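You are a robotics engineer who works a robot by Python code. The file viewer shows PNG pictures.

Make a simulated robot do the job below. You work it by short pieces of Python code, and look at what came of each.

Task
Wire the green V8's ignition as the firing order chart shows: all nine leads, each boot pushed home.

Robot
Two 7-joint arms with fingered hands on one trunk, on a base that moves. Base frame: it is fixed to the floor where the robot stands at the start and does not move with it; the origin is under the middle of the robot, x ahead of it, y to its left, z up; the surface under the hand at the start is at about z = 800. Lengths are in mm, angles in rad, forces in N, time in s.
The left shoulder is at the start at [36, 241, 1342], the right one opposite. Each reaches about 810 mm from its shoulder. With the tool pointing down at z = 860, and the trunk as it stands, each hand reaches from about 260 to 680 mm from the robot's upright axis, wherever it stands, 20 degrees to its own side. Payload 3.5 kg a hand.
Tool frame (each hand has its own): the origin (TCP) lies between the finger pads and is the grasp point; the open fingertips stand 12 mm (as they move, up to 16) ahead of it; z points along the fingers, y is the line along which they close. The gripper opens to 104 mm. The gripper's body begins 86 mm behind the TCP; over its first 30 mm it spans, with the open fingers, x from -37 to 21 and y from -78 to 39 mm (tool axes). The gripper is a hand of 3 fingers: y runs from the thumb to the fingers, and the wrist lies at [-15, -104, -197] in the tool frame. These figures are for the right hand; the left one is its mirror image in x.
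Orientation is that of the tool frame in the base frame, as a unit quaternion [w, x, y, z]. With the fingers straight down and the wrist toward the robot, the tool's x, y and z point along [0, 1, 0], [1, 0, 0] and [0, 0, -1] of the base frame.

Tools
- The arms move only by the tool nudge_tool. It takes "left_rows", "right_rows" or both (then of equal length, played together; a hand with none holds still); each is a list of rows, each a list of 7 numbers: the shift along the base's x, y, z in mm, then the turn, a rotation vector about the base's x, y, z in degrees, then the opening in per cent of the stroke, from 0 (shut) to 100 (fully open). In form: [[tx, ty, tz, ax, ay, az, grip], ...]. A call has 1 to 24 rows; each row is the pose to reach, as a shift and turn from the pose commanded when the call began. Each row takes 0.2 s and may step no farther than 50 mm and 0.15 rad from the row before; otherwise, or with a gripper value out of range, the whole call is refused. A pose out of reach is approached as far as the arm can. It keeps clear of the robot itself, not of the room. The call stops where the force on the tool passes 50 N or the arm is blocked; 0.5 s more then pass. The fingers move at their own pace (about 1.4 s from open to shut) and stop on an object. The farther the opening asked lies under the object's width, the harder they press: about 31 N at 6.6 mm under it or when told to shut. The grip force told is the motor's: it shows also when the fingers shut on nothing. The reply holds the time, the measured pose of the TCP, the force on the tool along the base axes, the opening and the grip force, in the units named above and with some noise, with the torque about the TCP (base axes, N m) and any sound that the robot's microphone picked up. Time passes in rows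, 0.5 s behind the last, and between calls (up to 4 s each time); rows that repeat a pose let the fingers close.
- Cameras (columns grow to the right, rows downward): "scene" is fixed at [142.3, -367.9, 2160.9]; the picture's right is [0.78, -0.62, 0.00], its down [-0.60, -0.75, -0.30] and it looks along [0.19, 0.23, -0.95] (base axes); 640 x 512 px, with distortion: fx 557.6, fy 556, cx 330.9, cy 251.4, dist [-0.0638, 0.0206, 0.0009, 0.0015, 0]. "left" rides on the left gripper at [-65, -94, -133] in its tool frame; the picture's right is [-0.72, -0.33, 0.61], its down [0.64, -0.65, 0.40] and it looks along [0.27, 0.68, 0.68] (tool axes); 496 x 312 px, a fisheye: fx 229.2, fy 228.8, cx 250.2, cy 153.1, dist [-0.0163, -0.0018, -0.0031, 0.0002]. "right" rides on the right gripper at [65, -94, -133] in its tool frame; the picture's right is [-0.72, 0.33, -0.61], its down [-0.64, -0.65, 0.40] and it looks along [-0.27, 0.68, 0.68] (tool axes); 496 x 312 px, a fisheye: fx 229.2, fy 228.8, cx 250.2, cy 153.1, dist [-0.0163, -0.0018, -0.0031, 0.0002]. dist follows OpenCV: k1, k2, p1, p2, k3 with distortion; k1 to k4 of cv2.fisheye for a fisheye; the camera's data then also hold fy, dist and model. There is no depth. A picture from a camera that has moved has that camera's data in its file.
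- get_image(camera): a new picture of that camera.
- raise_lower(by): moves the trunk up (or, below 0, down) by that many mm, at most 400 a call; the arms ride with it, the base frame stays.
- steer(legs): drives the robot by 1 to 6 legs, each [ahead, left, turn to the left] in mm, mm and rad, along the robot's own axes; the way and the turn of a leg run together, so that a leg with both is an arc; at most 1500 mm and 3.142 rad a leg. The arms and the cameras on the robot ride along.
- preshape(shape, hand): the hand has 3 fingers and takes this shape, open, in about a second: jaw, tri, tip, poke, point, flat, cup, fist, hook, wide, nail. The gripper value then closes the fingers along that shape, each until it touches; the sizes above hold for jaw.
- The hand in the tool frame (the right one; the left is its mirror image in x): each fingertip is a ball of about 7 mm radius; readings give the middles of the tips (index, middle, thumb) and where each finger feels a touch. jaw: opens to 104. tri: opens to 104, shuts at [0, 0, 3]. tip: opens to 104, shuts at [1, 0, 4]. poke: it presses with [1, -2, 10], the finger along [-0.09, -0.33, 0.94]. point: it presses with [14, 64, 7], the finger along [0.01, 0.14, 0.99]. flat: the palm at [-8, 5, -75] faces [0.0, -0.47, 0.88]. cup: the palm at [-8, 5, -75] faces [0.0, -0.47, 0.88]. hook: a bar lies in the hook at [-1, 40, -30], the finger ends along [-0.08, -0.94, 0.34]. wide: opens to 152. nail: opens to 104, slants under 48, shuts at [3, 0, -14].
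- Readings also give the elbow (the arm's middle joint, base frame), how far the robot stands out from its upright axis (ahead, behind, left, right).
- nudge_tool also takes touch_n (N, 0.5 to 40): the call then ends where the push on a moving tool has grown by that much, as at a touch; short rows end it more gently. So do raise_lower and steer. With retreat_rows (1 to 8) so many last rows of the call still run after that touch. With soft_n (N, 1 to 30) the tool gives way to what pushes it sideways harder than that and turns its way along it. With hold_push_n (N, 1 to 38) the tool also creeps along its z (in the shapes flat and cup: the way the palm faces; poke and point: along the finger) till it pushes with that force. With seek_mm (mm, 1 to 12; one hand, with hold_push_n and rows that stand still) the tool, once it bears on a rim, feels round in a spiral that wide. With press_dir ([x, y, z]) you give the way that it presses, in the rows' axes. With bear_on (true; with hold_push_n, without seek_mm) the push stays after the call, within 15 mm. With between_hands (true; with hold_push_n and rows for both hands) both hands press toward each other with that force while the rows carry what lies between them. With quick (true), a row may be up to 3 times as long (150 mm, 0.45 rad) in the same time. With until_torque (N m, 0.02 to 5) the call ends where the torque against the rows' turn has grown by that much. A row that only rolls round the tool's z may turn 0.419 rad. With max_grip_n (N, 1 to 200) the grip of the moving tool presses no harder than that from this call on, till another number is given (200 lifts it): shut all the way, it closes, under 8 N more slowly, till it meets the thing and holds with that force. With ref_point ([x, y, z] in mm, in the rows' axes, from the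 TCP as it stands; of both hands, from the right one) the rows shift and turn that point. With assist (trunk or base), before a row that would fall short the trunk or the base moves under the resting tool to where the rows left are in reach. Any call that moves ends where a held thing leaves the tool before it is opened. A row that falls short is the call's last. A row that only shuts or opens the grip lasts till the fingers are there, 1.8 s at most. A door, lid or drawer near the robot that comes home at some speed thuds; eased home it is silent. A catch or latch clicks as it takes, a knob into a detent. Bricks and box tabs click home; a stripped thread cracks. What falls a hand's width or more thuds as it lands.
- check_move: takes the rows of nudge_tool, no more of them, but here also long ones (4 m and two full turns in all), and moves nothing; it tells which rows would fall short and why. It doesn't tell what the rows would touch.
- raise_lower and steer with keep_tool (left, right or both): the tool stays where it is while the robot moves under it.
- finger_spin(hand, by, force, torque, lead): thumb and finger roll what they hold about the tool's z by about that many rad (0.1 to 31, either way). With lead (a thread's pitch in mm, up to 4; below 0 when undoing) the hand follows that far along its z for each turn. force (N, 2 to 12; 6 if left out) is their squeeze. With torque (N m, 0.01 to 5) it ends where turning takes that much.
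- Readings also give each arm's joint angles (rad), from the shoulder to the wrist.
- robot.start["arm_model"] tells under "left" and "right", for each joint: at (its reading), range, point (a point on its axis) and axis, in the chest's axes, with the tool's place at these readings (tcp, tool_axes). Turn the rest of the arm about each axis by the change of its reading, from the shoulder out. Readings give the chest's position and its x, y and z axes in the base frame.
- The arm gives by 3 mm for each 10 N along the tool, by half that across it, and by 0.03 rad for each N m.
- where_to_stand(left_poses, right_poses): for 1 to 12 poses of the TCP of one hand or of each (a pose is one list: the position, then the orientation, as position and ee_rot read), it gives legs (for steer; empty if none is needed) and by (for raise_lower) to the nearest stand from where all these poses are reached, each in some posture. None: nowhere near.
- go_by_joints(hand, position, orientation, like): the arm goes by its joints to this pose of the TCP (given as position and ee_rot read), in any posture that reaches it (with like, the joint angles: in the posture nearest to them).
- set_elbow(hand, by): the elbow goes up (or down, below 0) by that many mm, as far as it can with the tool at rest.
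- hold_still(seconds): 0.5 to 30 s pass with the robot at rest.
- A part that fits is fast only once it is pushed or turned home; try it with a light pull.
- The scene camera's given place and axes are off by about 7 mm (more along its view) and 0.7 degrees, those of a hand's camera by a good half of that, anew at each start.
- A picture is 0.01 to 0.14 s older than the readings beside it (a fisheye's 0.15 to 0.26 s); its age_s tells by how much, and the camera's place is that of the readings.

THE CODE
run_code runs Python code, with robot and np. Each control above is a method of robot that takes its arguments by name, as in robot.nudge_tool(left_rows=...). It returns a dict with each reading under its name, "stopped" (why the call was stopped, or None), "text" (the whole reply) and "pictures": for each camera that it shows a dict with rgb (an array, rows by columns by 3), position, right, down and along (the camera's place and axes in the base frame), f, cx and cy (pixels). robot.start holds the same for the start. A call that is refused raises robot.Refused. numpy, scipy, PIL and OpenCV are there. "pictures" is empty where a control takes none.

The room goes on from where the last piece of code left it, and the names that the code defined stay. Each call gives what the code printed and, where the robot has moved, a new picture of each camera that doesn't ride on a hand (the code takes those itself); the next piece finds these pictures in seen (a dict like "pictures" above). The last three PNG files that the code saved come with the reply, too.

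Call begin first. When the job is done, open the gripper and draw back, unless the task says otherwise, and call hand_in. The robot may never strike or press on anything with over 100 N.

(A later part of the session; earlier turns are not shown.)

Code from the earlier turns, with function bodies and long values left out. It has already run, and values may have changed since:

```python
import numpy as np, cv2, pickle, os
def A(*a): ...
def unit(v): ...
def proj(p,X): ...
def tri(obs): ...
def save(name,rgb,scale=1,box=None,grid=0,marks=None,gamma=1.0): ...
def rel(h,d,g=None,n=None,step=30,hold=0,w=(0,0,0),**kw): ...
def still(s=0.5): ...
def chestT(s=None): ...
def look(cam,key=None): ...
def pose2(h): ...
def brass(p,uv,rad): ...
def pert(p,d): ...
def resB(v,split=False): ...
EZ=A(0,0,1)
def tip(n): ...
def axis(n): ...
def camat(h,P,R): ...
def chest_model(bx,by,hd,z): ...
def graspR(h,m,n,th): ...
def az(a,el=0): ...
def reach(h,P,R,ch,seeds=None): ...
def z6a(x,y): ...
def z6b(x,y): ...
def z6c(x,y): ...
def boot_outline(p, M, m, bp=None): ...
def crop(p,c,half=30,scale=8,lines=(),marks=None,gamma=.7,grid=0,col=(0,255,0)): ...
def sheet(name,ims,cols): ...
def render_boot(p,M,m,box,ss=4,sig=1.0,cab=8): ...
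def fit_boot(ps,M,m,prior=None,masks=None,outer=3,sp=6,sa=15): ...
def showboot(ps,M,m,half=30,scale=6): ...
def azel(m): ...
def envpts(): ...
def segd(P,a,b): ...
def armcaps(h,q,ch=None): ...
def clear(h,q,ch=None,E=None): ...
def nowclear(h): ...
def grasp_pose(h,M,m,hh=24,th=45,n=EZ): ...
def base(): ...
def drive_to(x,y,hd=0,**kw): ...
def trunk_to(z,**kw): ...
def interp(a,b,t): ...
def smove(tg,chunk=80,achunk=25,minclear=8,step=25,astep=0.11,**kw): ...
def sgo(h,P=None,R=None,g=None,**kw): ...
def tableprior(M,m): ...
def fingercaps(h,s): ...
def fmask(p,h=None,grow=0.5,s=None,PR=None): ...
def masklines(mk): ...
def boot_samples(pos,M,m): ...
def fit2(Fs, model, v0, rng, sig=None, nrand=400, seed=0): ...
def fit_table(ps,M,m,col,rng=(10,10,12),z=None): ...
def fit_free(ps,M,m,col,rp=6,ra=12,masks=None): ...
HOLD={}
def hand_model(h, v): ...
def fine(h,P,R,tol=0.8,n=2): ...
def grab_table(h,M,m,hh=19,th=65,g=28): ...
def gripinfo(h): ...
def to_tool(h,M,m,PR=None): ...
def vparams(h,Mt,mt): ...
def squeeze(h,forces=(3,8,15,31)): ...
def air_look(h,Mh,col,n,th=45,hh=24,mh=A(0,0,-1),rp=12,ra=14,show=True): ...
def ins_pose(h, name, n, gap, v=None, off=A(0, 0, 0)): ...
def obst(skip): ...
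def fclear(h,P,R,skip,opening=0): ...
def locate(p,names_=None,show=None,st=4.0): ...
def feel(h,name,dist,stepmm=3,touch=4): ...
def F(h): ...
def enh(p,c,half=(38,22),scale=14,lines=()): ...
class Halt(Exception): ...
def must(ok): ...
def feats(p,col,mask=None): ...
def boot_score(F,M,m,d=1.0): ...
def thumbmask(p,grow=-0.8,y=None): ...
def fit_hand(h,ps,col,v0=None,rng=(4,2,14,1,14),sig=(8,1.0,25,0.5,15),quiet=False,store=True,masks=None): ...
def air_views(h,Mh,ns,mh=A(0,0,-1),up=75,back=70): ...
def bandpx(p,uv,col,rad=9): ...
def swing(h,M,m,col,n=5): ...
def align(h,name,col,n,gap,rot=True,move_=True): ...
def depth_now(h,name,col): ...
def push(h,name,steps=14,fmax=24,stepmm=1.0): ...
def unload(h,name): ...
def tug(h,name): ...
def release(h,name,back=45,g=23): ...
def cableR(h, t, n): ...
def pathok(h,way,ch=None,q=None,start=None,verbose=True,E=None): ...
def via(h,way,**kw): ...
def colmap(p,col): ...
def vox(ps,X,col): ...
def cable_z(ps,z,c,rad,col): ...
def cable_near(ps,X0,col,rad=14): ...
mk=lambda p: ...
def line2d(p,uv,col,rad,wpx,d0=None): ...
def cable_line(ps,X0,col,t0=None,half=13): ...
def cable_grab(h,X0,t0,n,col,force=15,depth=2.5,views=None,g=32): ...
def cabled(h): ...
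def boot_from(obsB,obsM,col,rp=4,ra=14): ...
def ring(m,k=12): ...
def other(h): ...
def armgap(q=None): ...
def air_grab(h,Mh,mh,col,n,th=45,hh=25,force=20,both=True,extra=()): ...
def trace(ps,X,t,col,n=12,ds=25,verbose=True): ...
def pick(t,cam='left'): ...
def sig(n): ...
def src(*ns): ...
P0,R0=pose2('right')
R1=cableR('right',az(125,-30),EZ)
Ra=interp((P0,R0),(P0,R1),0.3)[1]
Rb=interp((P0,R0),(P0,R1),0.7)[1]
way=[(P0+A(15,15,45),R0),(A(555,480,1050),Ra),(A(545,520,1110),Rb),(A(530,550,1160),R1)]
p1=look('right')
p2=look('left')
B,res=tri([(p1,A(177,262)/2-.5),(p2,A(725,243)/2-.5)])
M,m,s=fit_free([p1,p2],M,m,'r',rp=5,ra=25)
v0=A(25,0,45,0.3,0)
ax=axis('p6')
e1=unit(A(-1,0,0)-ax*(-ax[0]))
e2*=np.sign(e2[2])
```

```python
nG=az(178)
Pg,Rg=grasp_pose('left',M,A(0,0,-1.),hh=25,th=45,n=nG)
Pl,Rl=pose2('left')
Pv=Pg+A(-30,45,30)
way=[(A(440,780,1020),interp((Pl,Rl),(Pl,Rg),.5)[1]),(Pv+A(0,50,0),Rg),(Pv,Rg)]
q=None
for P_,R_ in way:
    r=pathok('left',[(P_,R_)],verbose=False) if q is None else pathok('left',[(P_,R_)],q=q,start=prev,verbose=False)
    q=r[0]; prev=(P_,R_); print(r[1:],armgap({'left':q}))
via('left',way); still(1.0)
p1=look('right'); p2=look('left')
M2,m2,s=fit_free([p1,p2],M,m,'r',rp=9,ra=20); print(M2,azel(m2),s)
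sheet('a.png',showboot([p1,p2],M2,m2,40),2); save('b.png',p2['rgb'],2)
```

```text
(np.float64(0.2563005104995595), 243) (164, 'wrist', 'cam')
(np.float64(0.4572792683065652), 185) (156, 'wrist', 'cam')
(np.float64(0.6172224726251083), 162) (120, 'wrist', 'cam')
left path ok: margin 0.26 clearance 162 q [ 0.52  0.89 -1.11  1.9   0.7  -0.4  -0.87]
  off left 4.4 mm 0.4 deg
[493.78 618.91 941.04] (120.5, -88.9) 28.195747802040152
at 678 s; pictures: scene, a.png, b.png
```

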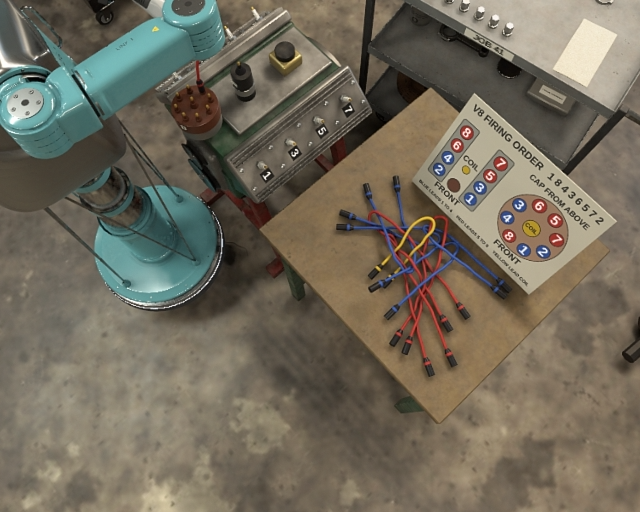

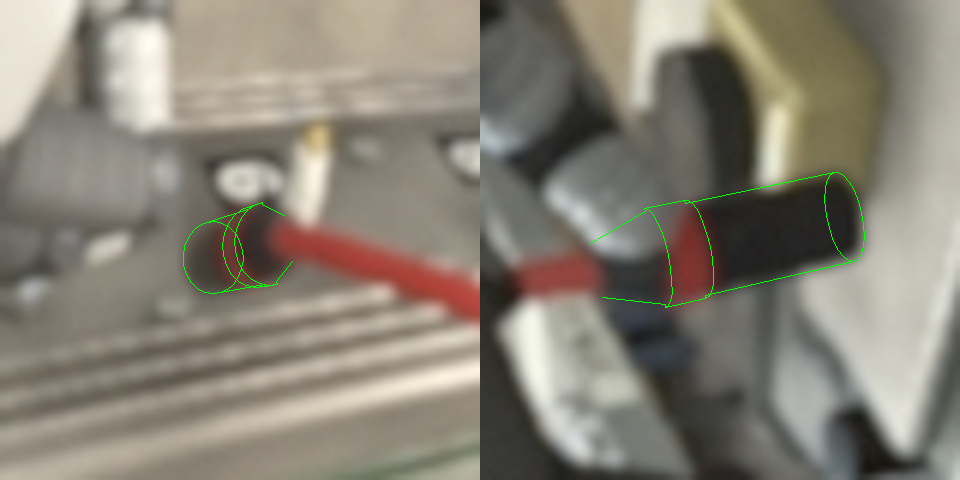

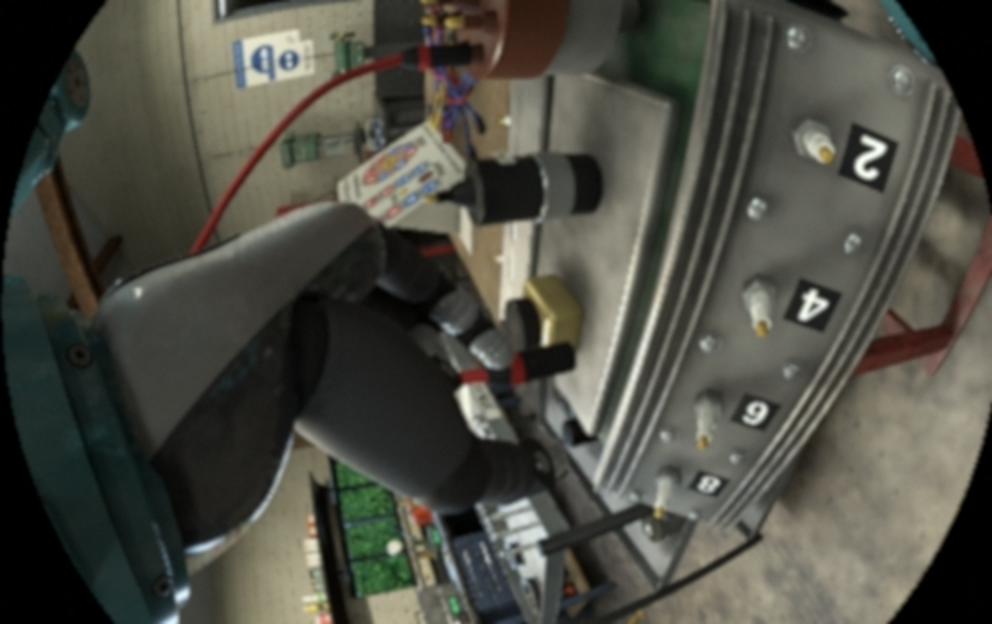

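```python
M,m=M2,m2
must(sgo('left',Pg+A(-55,35,20),Rg))
r=air_grab('left',M,m,'r',nG,th=45,hh=25,force=20,both=False,extra=[p1,p2]); print(HOLD['left'],F('left'),F('right'))
```

```text
boot [493.83 619.49 941.5 ] (124.9, -88.8) score 30.7 in tool [23.77  0.03 44.73 -0.11  0.14]
4 left w 8.9 gf 4.1 tips [[-0.5, 11.2, 4.1], [8.7, -2.6, -52.9], [-0.1, -15.6, 3.1]] touch [[-1.6, 6.1, 4.2], None, [-0.1, -9.6, 4.1]]
20 left w 6.2 gf 20.2 tips [[-0.5, 10.2, 4.0], [9.0, -2.7, -58.6], [1.9, -14.0, 3.1]] touch [[-1.1, 5.6, 3.6], None, [1.3, -9.7, 3.2]]
left in hand: hh,off,theta,y,yaw [25.08 -2.89 43.23 -0.43 -2.46] score 26.4 touch [[-1.2, 5.7, 4.8], None, [1.1, -9.8, 2.7]] 
[25.08 -2.89 43.23 -0.43 -2.46] [-0.07  0.07 -0.07] [-0.38 -0.51 -0.55]
at 688 s; pictures: scene, a.png
```

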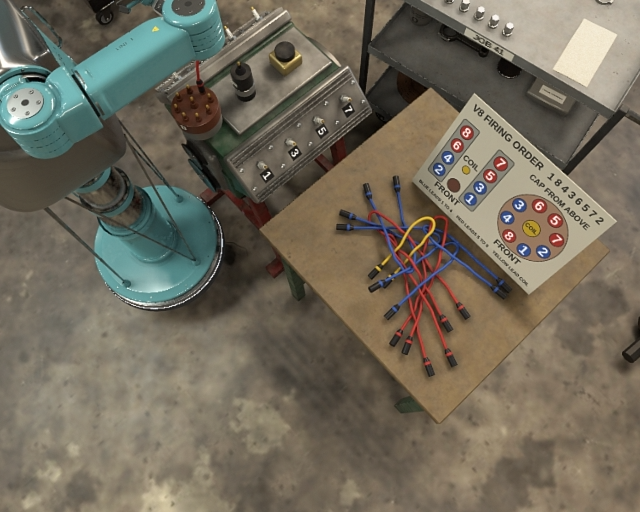

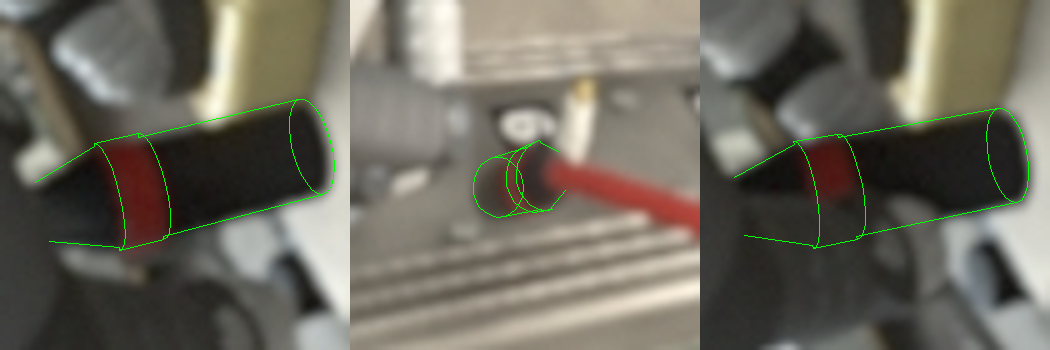

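```python
rel('right',(5,-35,-25),n=4)
rel('right',(0,0,0),g=40,hold=2,max_grip_n=200)
Pr,Rr=pose2('right')
rel('right',-Rr[:,2]*40,n=3); gripinfo('left'); still(1)
p1=look('right'); p2=look('left')
fit_hand('left',[p2],'r')
save('a.png',p1['rgb'],2); save('b.png',p2['rgb'],2)
```

```text
left w 6.5 gf 19.8 tips [[-0.5, 10.2, 4.0], [9.0, -2.7, -58.6], [-2.6, -14.0, 2.7]] touch [[-0.8, 7.1, 3.7], None, [-1.2, -9.2, 2.4]]
left in hand: hh,off,theta,y,yaw [25.48 -1.34 50.36 -0.13  1.76] score 29.8 touch [[-1.8, 7.0, 4.8], None, [-0.4, -8.9, 2.8]]
at 693 s; pictures: scene, a.png, b.png
```

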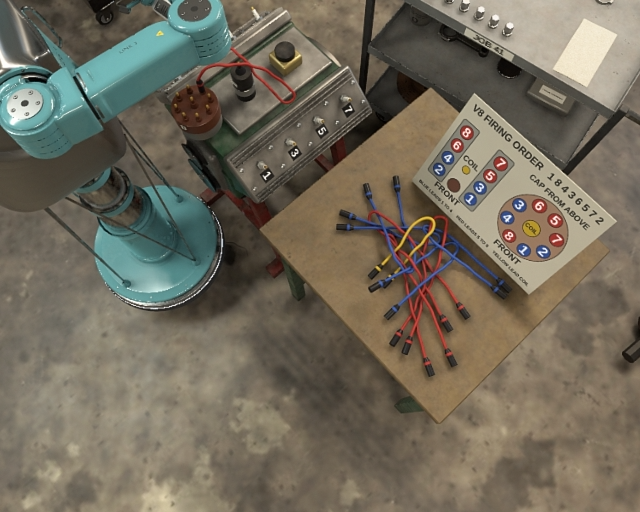

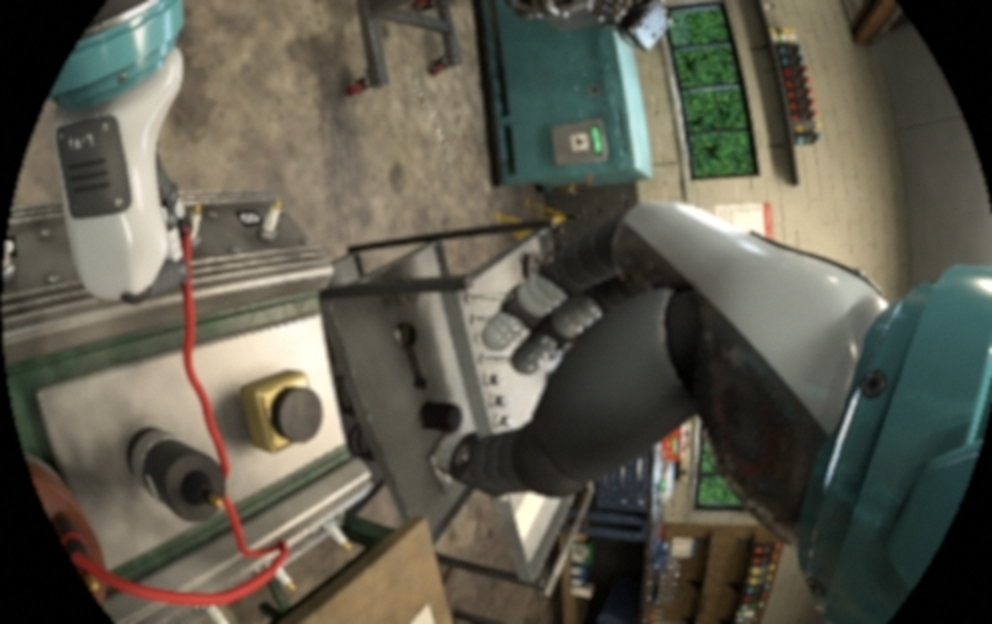

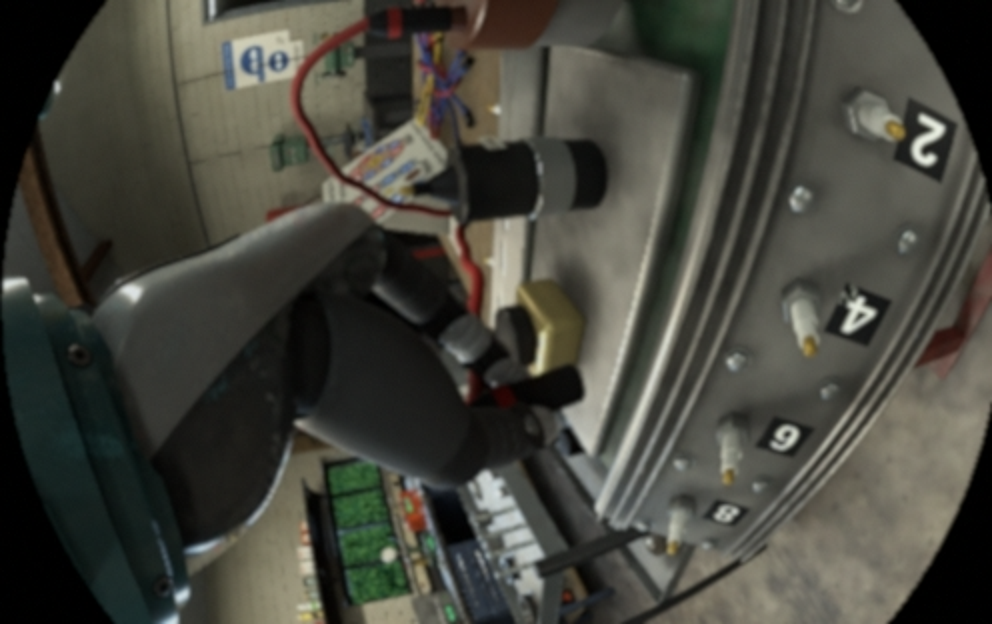

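```python
trunk_to(1290,keep_tool='both'); still(.5); gripinfo('left')
n6=unit(e1*np.cos(np.radians(5))+e2*np.sin(np.radians(5)))
P_,R_=ins_pose('left','p6',n6,55)
Pl,Rl=pose2('left')
way=[(Pl+A(35,60,0),interp((Pl,Rl),(Pl,R_),.4)[1]),(P_,R_)]
print(pathok('left',way+[ins_pose('left','p6',n6,-17)]))
for w in way:
    must(sgo('left',*w,step=10,astep=0.06)); gripinfo('left')
still(1)
p1=look('right'); p2=look('left')
M,m,v=fit_hand('left',[p2],'r')
save('a.png',p1['rgb'],2); save('b.png',p2['rgb'],2)
```

```text
left w 6.5 gf 20.3 tips [[-0.5, 10.2, 4.0], [9.0, -2.7, -58.6], [-2.6, -14.0, 2.7]] touch [[-0.7, 7.0, 3.6], None, [-1.2, -8.9, 2.8]]
left path ok: margin 0.42 clearance 48 q [ 0.28  0.08  0.13  1.    1.88 -1.05 -2.58]
(array([ 0.28,  0.08,  0.13,  1.  ,  1.88, -1.05, -2.58]), np.float64(0.42398741199971113), 48)
left w 6.4 gf 20.4 tips [[-0.5, 10.2, 4.0], [9.0, -2.7, -58.6], [-2.6, -14.0, 2.7]] touch [[-1.6, 6.7, 3.9], None, [-1.8, -9.6, 3.6]]
left w 6.4 gf 20.0 tips [[-0.5, 10.2, 4.0], [9.0, -2.7, -58.6], [-1.0, -13.8, 3.4]] touch [[-0.9, 6.8, 3.1], None, [-1.1, -9.6, 2.9]]
left in hand: hh,off,theta,y,yaw [23.82 -0.93 53.38 -0.13  8.74] score 20.1 touch [[-1.3, 7.1, 3.9], None, [-1.1, -8.5, 3.3]]
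at 704 s; pictures: scene, a.png, b.png
```

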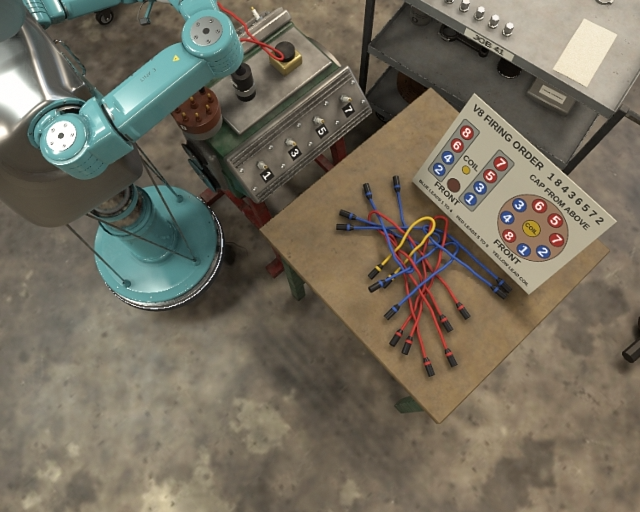

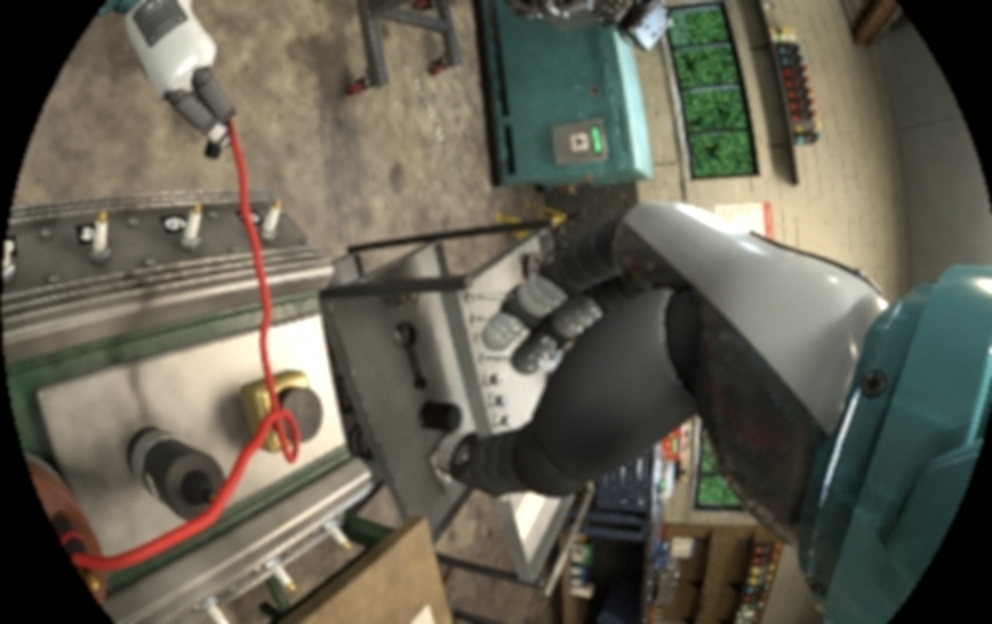

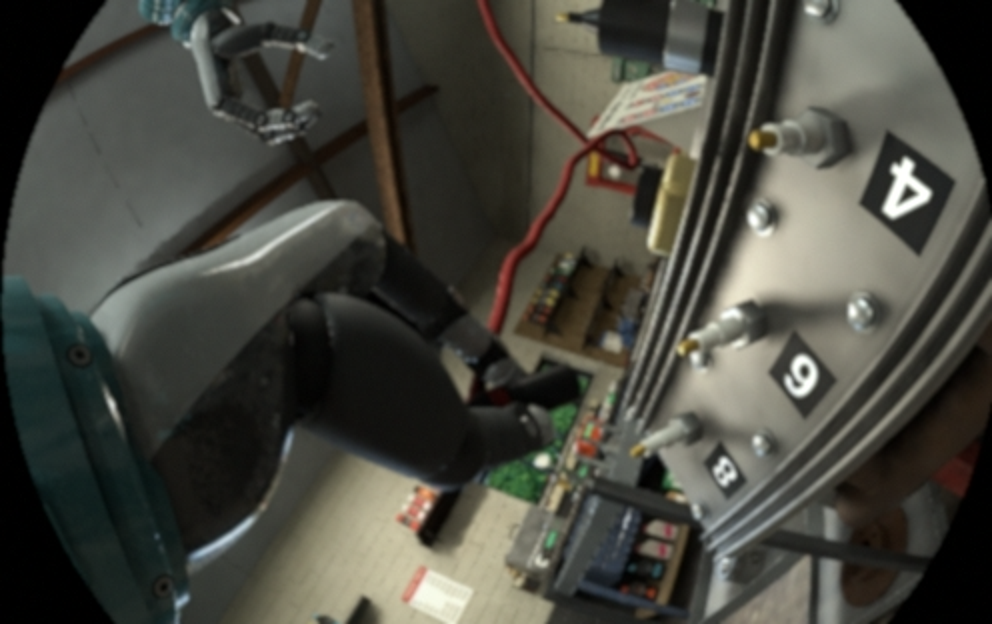

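```python
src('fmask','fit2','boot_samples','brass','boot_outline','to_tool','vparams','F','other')
must(sgo('right',pose2('right')[0]+A(25,45,-80)))
P_,R_=ins_pose('left','p6',n6,16); must(sgo('left',P_,R_,step=10)); still(.7)
p1=look('right'); p2=look('left'); print(armgap())
M,m,v=fit_hand('left',[p2],'r')
sheet('a.png',[crop(p,proj(p,M)[0],45,6,lines=boot_outline(p,M,m),marks=[proj(p,tip('p6'))[0]]) for p in (p1,p2)],2)
```

```text
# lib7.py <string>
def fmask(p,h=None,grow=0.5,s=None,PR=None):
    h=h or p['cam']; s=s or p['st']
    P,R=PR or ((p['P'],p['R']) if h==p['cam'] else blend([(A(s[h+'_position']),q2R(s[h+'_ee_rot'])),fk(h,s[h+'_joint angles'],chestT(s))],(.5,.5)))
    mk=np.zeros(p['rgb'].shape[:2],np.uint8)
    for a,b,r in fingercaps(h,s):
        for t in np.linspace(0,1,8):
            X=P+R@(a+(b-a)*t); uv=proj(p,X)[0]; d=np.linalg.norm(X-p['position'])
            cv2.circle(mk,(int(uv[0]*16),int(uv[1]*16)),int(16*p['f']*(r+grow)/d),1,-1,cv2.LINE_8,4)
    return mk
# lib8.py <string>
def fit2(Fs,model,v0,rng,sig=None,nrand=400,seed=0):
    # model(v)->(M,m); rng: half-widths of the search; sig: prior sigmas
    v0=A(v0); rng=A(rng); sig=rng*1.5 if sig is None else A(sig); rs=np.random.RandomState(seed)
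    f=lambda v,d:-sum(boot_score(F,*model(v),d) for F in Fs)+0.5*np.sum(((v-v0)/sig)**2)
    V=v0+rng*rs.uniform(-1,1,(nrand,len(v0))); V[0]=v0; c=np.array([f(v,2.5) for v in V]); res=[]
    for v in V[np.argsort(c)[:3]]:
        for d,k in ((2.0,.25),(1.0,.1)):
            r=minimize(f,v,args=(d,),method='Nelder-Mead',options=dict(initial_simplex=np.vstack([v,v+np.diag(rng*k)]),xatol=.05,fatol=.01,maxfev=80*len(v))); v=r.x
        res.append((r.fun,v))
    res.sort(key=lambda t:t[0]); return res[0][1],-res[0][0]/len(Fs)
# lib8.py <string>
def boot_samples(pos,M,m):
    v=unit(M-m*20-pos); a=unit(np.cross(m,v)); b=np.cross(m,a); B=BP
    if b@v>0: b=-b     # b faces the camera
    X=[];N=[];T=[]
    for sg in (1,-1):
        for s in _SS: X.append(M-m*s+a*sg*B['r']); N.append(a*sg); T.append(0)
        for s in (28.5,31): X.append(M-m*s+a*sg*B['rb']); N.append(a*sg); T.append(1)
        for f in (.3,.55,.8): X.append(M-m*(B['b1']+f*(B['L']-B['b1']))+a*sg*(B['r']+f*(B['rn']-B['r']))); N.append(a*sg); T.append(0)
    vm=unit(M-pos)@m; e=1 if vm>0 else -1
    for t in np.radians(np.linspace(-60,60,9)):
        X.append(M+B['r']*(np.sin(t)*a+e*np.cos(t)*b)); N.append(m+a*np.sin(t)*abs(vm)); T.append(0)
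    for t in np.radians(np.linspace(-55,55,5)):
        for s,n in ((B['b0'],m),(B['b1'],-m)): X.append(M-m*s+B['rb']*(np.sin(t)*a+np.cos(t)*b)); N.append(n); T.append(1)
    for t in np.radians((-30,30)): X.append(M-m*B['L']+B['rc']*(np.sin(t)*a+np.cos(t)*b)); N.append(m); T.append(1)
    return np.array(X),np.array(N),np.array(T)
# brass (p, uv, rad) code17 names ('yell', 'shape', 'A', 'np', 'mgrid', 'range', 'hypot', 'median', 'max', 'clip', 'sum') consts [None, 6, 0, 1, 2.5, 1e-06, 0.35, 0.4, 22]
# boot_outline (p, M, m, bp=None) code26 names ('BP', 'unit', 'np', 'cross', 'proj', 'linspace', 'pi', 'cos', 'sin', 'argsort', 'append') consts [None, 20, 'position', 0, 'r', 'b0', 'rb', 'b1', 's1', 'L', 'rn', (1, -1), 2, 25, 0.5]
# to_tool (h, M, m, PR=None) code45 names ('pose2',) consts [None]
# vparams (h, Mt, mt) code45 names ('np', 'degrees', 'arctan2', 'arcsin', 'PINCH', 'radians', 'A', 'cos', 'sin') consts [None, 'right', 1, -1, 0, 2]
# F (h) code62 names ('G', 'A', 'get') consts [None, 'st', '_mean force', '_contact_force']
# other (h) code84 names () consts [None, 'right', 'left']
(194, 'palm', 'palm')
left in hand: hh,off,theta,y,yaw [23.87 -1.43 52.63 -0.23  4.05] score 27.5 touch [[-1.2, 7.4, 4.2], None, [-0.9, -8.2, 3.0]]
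at 708 s; pictures: scene, a.png
```

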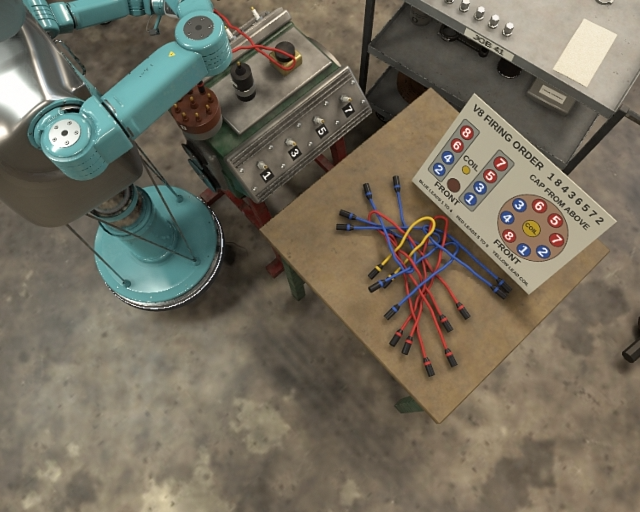

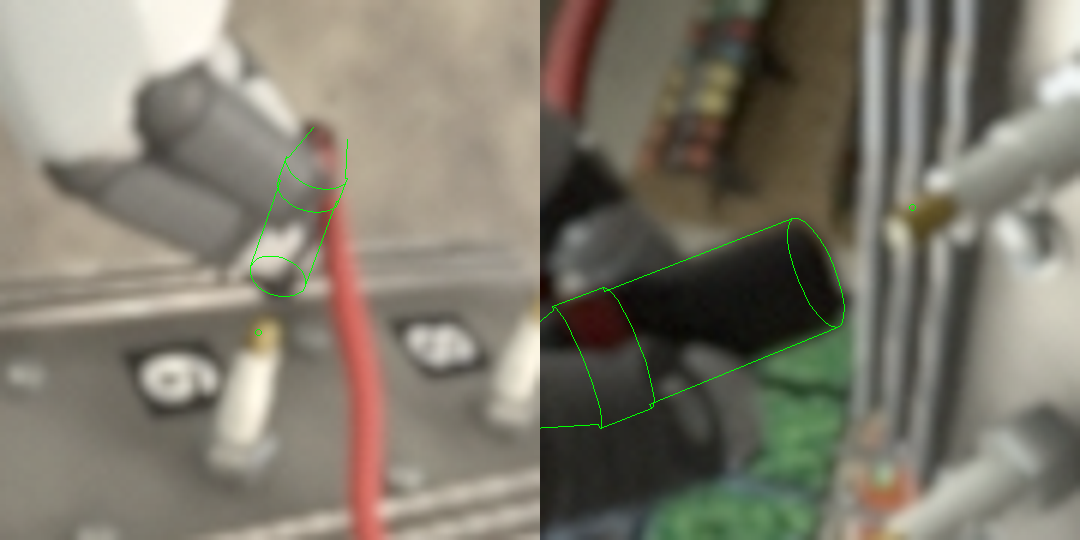

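```python
r1=align('left','p6','r',n6,13)
r2=align('left','p6','r',n6,10,rot=False)
still(.5); p1=look('right'); p2=look('left')
M,m,v=fit_hand('left',[p2],'r')
ims=[]
for p in (p1,p2):
    Xf,ob,rs=locate(p); T=Xf('p6'); print(T-tip('p6'),rs)
    ims.append(crop(p,proj(p,M)[0],45,6,lines=boot_outline(p,M,m)+[proj(p,np.array([T-axis('p6')*40,T+axis('p6')*40]))],marks=[proj(p,T)[0]]))
sheet('a.png',ims,2)
```

```text
left in hand: hh,off,theta,y,yaw [24.01 -1.67 53.08 -0.13  3.76] score 28.0 touch [[-0.7, 7.4, 4.4], None, [-1.5, -8.2, 2.7]] 
engine off [ 1.12  0.86 -0.38] n 4 target res [-1.8, 0.5] | lateral [ 0.39  0.28 -0.25] gap 16.2 tilt 5.2
left in hand: hh,off,theta,y,yaw [23.84 -1.58 54.15 -0.1   4.71] score 24.0 touch [[-0.8, 6.2, 4.1], None, [-1.0, -9.2, 2.8]] 
engine off [ 0.55  1.57 -0.4 ] n 4 target res [-1.5, 0.3] | lateral [-1.4 -0.7  0.6] gap 12.8 tilt 1.5
left in hand: hh,off,theta,y,yaw [23.86 -1.35 53.21 -0.25  6.03] score 23.7 touch [[-1.4, 6.6, 3.5], None, [-1.0, -8.5, 2.6]] 
[ 1.68 -1.2   0.12] {'p4': [0.0, -0.1], 'p6': [-0.1, 0.0], 'p8': [0.1, 0.1]}
[ 0.92  0.88 -1.27] {'coil': [0.6, 0.2], 'p4': [0.1, -0.1], 'p6': [-1.2, 0.0], 'p8': [-0.0, 0.0]}
at 711 s; pictures: scene, a.png
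```

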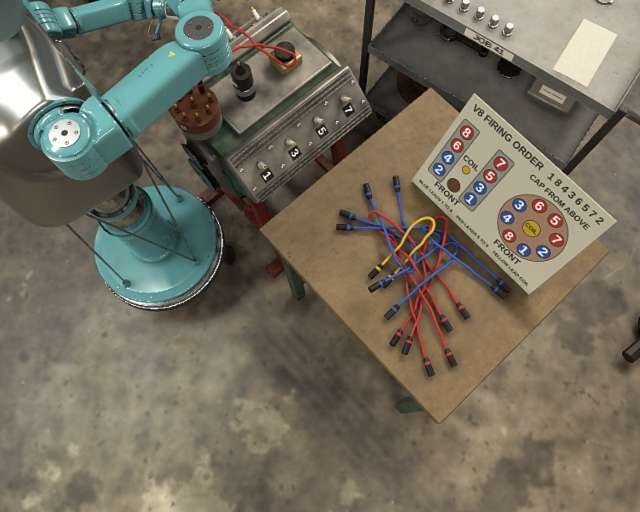

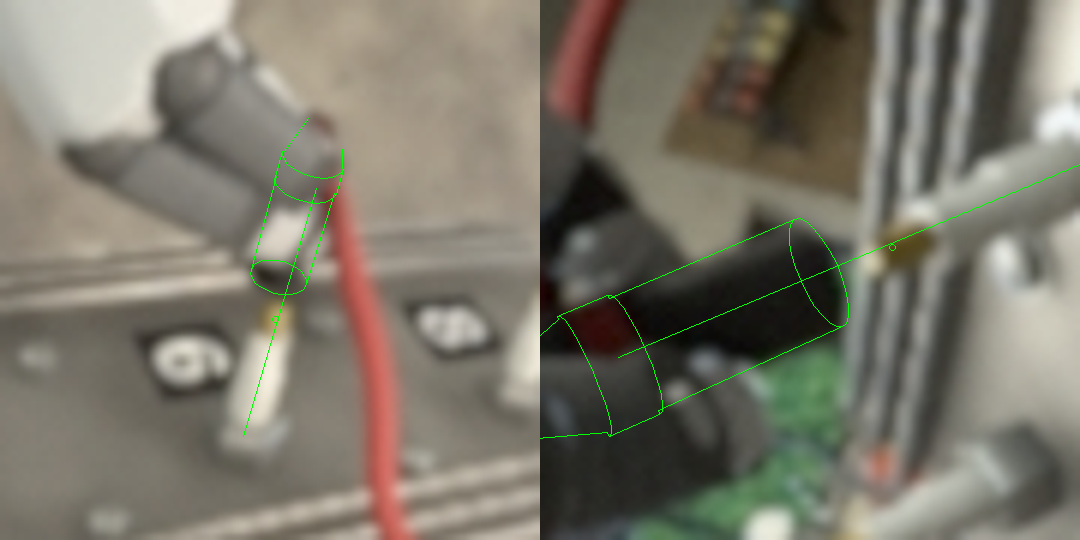

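```python
feel('left','p6',22,stepmm=2,touch=3)
im=depth_now('left','p6','r'); print(type(im))
if isinstance(im,np.ndarray): sheet('a.png',[im],1)
```

```text
cmd 2 went 1.7 Fax -0.0 Flat [-0.52 -0.15  0.12]  6.4
cmd 4 went 4.5 Fax -0.2 Flat [-0.05  0.31 -0.31]  6.4
cmd 6 went 6.1 Fax -0.4 Flat [ 0.25 -0.42  0.44]  6.4
cmd 8 went 8.9 Fax 0.0 Flat [-0.22 -0.   -0.01]  6.4
cmd 10 went 9.8 Fax -0.3 Flat [-0.27 -0.43  0.42]  6.4
cmd 12 went 12.9 Fax 0.5 Flat [ 0.49 -0.06  0.1 ]  6.4
cmd 14 went 15.0 Fax -0.0 Flat [ 0.46 -0.09  0.12]  6.4
cmd 16 went 16.4 Fax 0.5 Flat [ 0.42 -0.57  0.6 ]  6.4
cmd 18 went 17.3 Fax 1.0 Flat [ 1.96 -0.62  0.76]  6.4
cmd 20 went 18.0 Fax 3.9 Flat [ 1.31 -1.31  1.4 ]  6.4
STOPPED: stopped in row 3 (left hand): the force on the tool changed by as much as was asked; the commanded pose now lies on the row's line, as far along as the tool got
cmd 22 went 18.0 Fax 6.5 Flat [ 0.69 -1.33  1.38]  6.4
left in hand: hh,off,theta,y,yaw [23.47 -1.4  48.23 -0.05  5.48] score 25.8 touch [[-0.9, 6.4, 4.2], None, [0.1, -8.3, 2.5]] 
engine off [-0.21  2.67  0.38] n 3 | lateral [ 2.91 -0.31  0.51] gap -8.5 tilt 5.6 F [0.82, 0.9, 2.78]
<class 'numpy.ndarray'>
at 722 s; pictures: scene, a.png
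```

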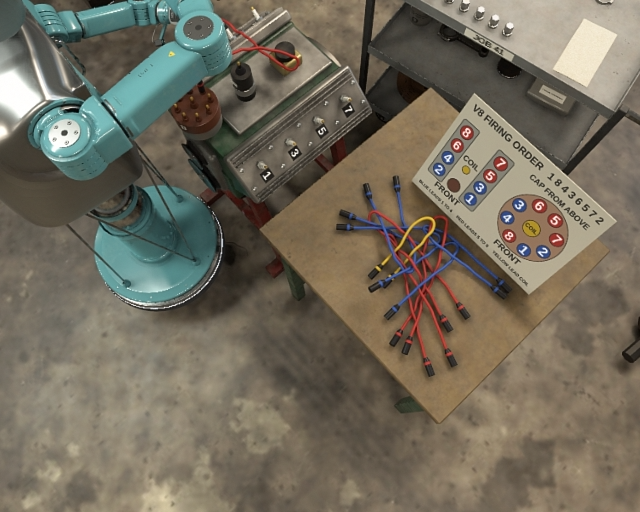

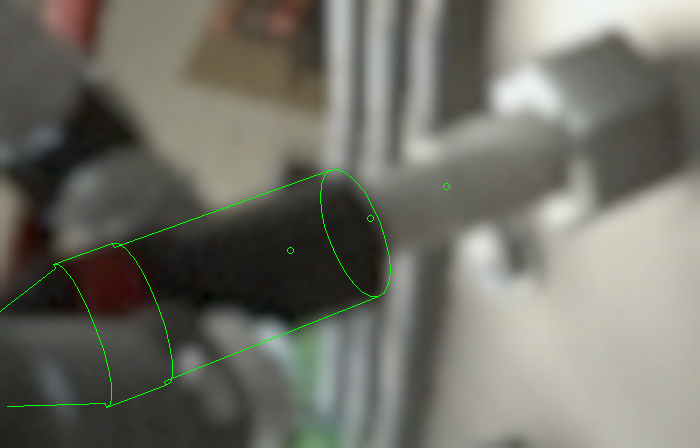

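```python
rel('left',A(1.8,-0.4,0.5),hold=2); print(F('left'))
squeeze('left',(20,))
push('left','p6',steps=16,fmax=22)
im=depth_now('left','p6','r'); sheet('a.png',[im],1)
```

```text
[0.04 1.98 2.28]
20 left w 6.5 gf 20.1 tips [[-1.5, 8.4, 3.9], [9.0, -2.7, -58.6], [0.0, -14.6, 2.4]] touch [[-0.2, 7.0, 4.0], None, [0.5, -9.4, 3.4]]
 1 went 0.4 Fax 4.7 Flat [ 0.1 -0.8  0.8]  w 6.5 19.8 [[-1.2, 7.6, 3.8], None, [0.8, -9.1, 3.4]]
 2 went 1.2 Fax 6.8 Flat [-0.3 -0.8  0.8]  w 6.5 20.4 [[-1.3, 8.0, 3.3], None, [0.6, -9.0, 2.5]]
 3 went 1.0 Fax 7.6 Flat [-0.2 -0.1  0.1]  w 6.5 19.7 [[-0.5, 7.4, 4.6], None, [1.9, -9.4, 1.7]]
 4 went 1.1 Fax 8.2 Flat [-0.3 -0.6  0.6]  w 6.5 20.1 [[-0.8, 7.3, 4.5], None, [0.6, -8.6, 2.4]]
 5 went 1.5 Fax 10.3 Flat [-0.3 -0.5  0.5]  w 6.5 20.2 [[-0.4, 6.8, 4.3], None, [1.5, -8.8, 2.2]]
 6 went 1.5 Fax 11.2 Flat [-0.3 -0.7  0.7]  w 6.5 20.1 [[-0.7, 7.2, 4.2], None, [0.8, -8.4, 2.3]]
 7 went 2.4 Fax 11.7 Flat [-0.8 -1.   1. ]  w 6.5 19.8 [[-0.7, 7.4, 3.8], None, [1.4, -8.9, 2.0]]
 8 went 2.0 Fax 12.8 Flat [ 0.1 -0.8  0.9]  w 6.5 20.2 [[-0.8, 7.0, 4.0], None, [2.3, -9.1, 1.9]]
 9 went 2.8 Fax 13.5 Flat [ 0.5 -0.6  0.6]  w 6.4 20.2 [[-0.9, 6.7, 4.9], None, [2.9, -9.5, 2.0]]
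10 went 3.8 Fax 15.7 Flat [ 0.1 -0.8  0.8]  w 6.4 20.1 [[-1.4, 6.7, 4.1], None, [2.6, -9.8, 1.9]]
11 went 3.8 Fax 14.6 Flat [ 0.2 -0.4  0.4]  w 6.4 20.2 [[-1.1, 6.8, 3.6], None, [3.1, -9.5, 2.5]]
12 went 5.1 Fax 16.0 Flat [ 0.8 -0.3  0.4]  w 6.4 20.2 [[-1.3, 7.2, 4.1], None, [3.8, -9.4, 1.7]]
13 went 6.2 Fax 16.5 Flat [0.9 0.1 0. ]  w 6.4 19.8 [[-0.7, 6.9, 3.4], None, [4.8, -9.4, 1.7]]
14 went 7.3 Fax 16.7 Flat [ 0.4 -0.7  0.7]  w 6.4 19.5 [[-0.4, 6.5, 4.0], None, [3.6, -10.1, 2.0]]
15 went 7.8 Fax 17.0 Flat [ 0.8 -0.2  0.2]  w 6.4 20.1 [[-1.5, 6.9, 4.2], None, [3.8, -9.2, 2.7]]
16 went 8.5 Fax 16.6 Flat [-0.3 -0.1  0.1]  w 6.4 20.1 [[-0.9, 7.0, 3.9], None, [3.9, -9.0, 1.7]]
left in hand: hh,off,theta,y,yaw [14.25 -1.72 51.09 -0.18  5.16] score 19.6 touch [[-0.9, 7.0, 3.9], None, [4.1, -9.0, 1.9]] 
engine off [-1.26  3.69 -2.6 ] n 2 | lateral [ 5.99 -2.64  3.05] gap -6.4 tilt 3.5 F [-0.46, 11.79, 11.46]
at 735 s; pictures: scene, a.png
```

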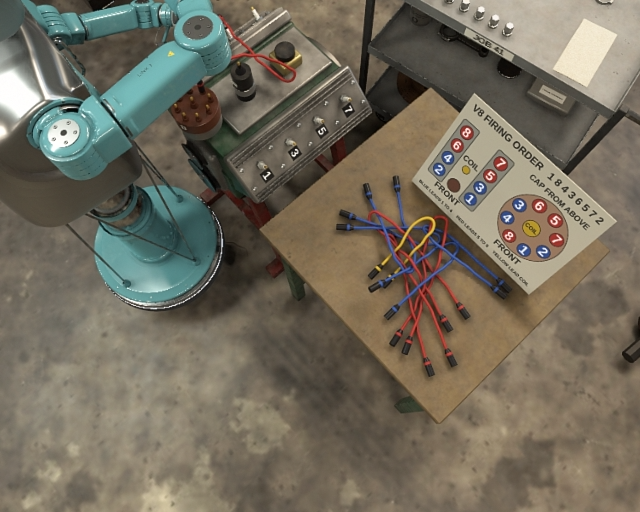

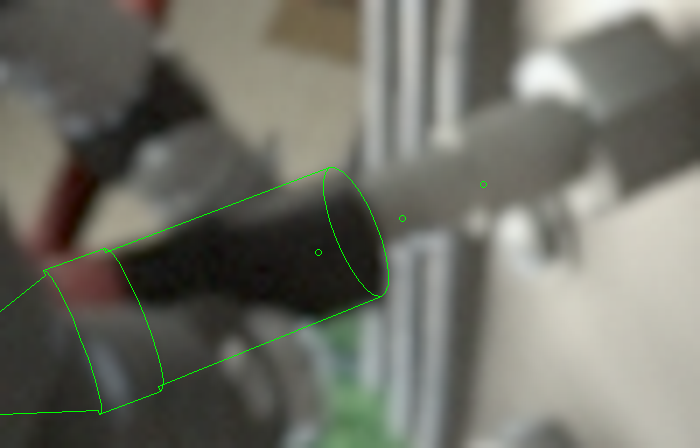

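```python
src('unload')
rel('left',axis('p6')*5,hold=2); print(F('left'))
still(.5); p1=look('right'); p2=look('left')
T=tip('p6')
sheet('a.png',[crop(p1,proj(p1,T)[0],25,11),crop(p2,proj(p2,T)[0],40,7)],2)
```

```text
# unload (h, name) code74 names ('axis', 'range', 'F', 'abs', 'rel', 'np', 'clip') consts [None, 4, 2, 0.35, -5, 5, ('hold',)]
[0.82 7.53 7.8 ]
at 736 s; pictures: scene, a.png
```

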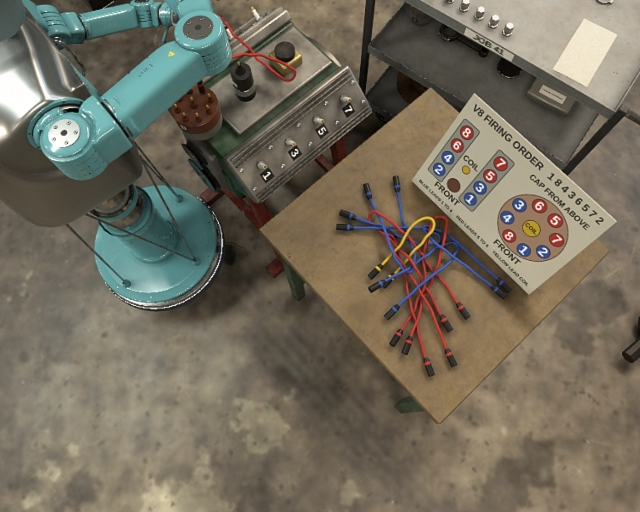

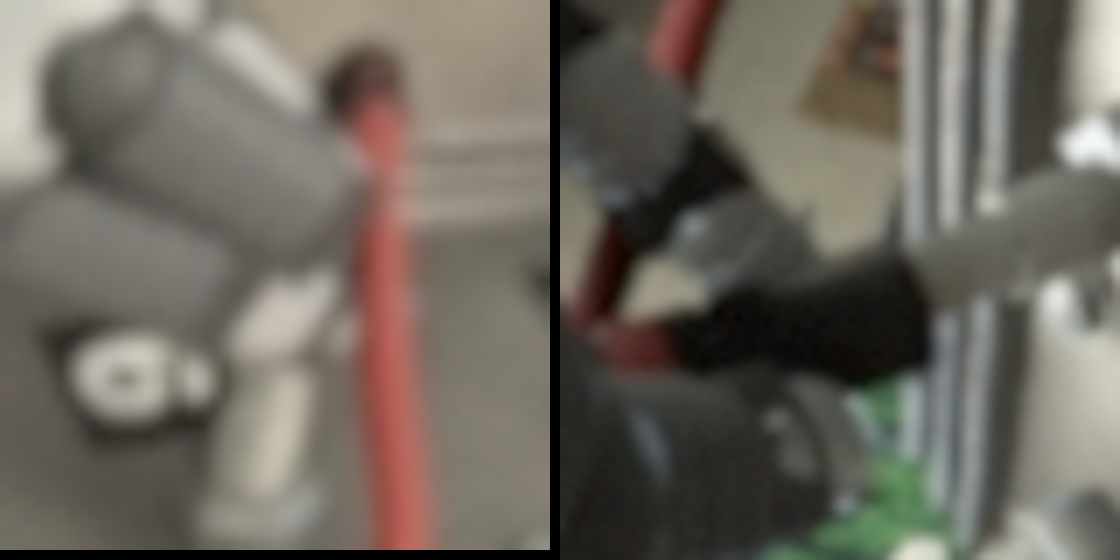

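```python
rel('left',axis('p6')*6,n=2,hold=2); print(F('left')); still(.5); pa=look('left')
rel('left',axis('p6')*16,n=4,hold=2); print(F('left')); still(.5); p1=look('right'); p2=look('left'); gripinfo('left')
M,m,v=fit_hand('left',[p2],'r',rng=(6,3,14,1,10))
Xf,ob,rs=locate(p2); T=Xf('p6'); print(T-tip('p6'),rs)
sheet('a.png',[crop(pa,proj(pa,T)[0],40,7),crop(p2,proj(p2,T)[0],40,7,lines=boot_outline(p2,M,m)),crop(p1,proj(p1,T)[0],25,11),crop(p2,proj(p2,T)[0],40,7)],2)
```

```text
[0.82 0.93 2.02]
[-0.34  0.59 -0.06]
left w 6.5 gf 20.2 tips [[-1.5, 8.4, 3.9], [9.0, -2.7, -58.6], [1.7, -12.9, 3.6]] touch [[-0.7, 5.8, 3.9], None, [2.0, -8.9, 2.5]]
left in hand: hh,off,theta,y,yaw [17.7  -1.36 58.37 -0.28  0.57] score 22.2 touch [[-0.7, 5.8, 3.9], None, [2.0, -8.9, 2.5]] 
[ 1.16  2.81 -1.34] {'coil': [0.7, 0.1], 'p4': [-0.4, -0.0], 'p6': [1.6, -0.2], 'p8': [-0.3, 0.5]}
at 740 s; pictures: scene, a.png
```

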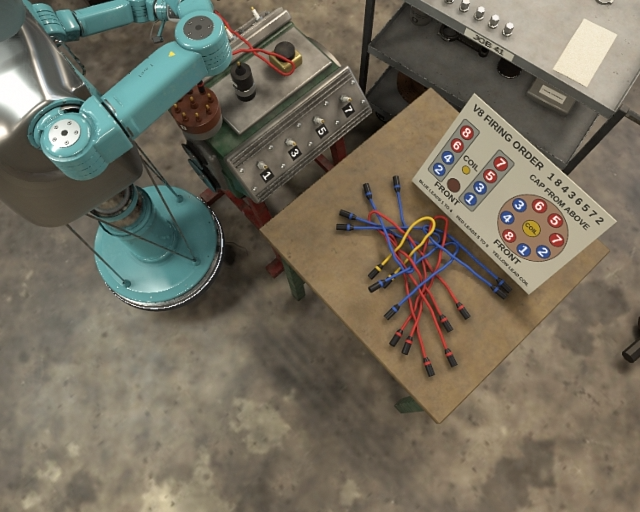

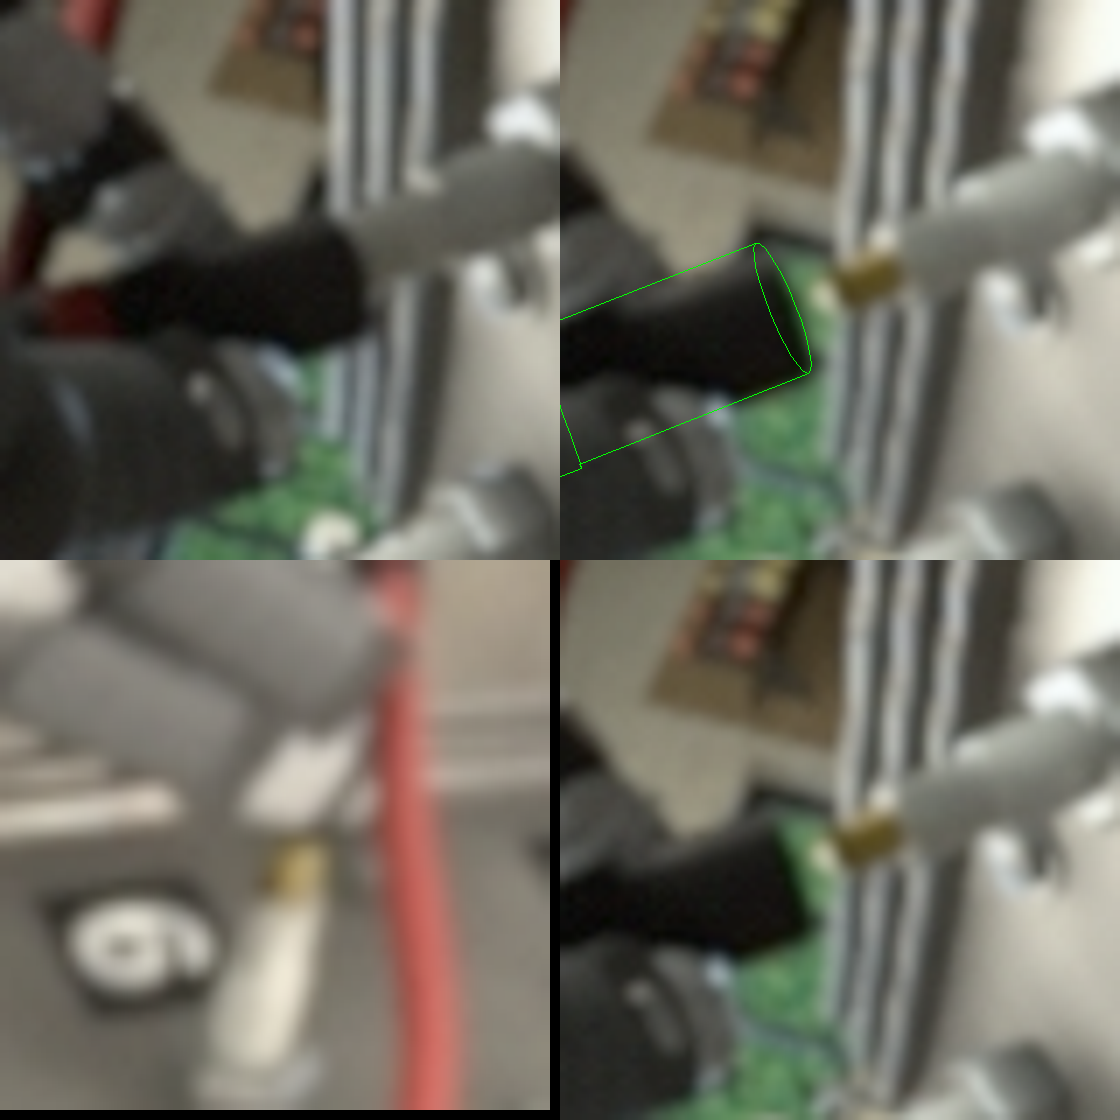

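```python
r1=align('left','p6','r',n6,8)
still(.5); pa=look('left'); M,m,v=fit_hand('left',[pa],'r',rng=(4,2,8,1,6))
rel('left',-axis('p6')*11,n=6,hold=2,touch_n=2); print(F('left')); still(.5); pb=look('left'); p1=look('right')
Mb,mb,v=fit_hand('left',[pb],'r',rng=(4,2,8,1,6),store=False)
T=tip('p6')
sheet('a.png',[crop(pa,proj(pa,T)[0],40,7,gamma=.55),crop(pb,proj(pb,T)[0],40,7,gamma=.55),crop(pa,proj(pa,T)[0],40,7,lines=boot_outline(pa,M,m)),crop(pb,proj(pb,T)[0],40,7,lines=boot_outline(pb,Mb,mb))],2)
```

```text
left in hand: hh,off,theta,y,yaw [17.77 -1.65 58.86 -0.2   0.47] score 22.6 touch [[-0.5, 6.1, 4.0], None, [1.8, -9.0, 2.7]] 
engine off [ 1.06  2.89 -1.35] n 4 target res [1.3, -0.2] | lateral [-0.64 -0.32  0.28] gap 7.8 tilt 6.2
left in hand: hh,off,theta,y,yaw [17.63 -1.17 59.92 -0.2  -0.12] score 20.5 touch [[-0.8, 5.6, 4.5], None, [1.7, -8.5, 2.8]] 
STOPPED: stopped in row 7 (left hand): the force on the tool changed by as much as was asked; the commanded pose now lies on the row's line, as far along as the tool got
[ 0.6 -0.9  0.6]
left in hand: hh,off,theta,y,yaw [17.64 -1.19 57.95 -0.21  0.74] score 21.7 touch [[-1.1, 6.6, 3.3], None, [2.1, -9.0, 3.3]]
at 745 s; pictures: scene, a.png
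```

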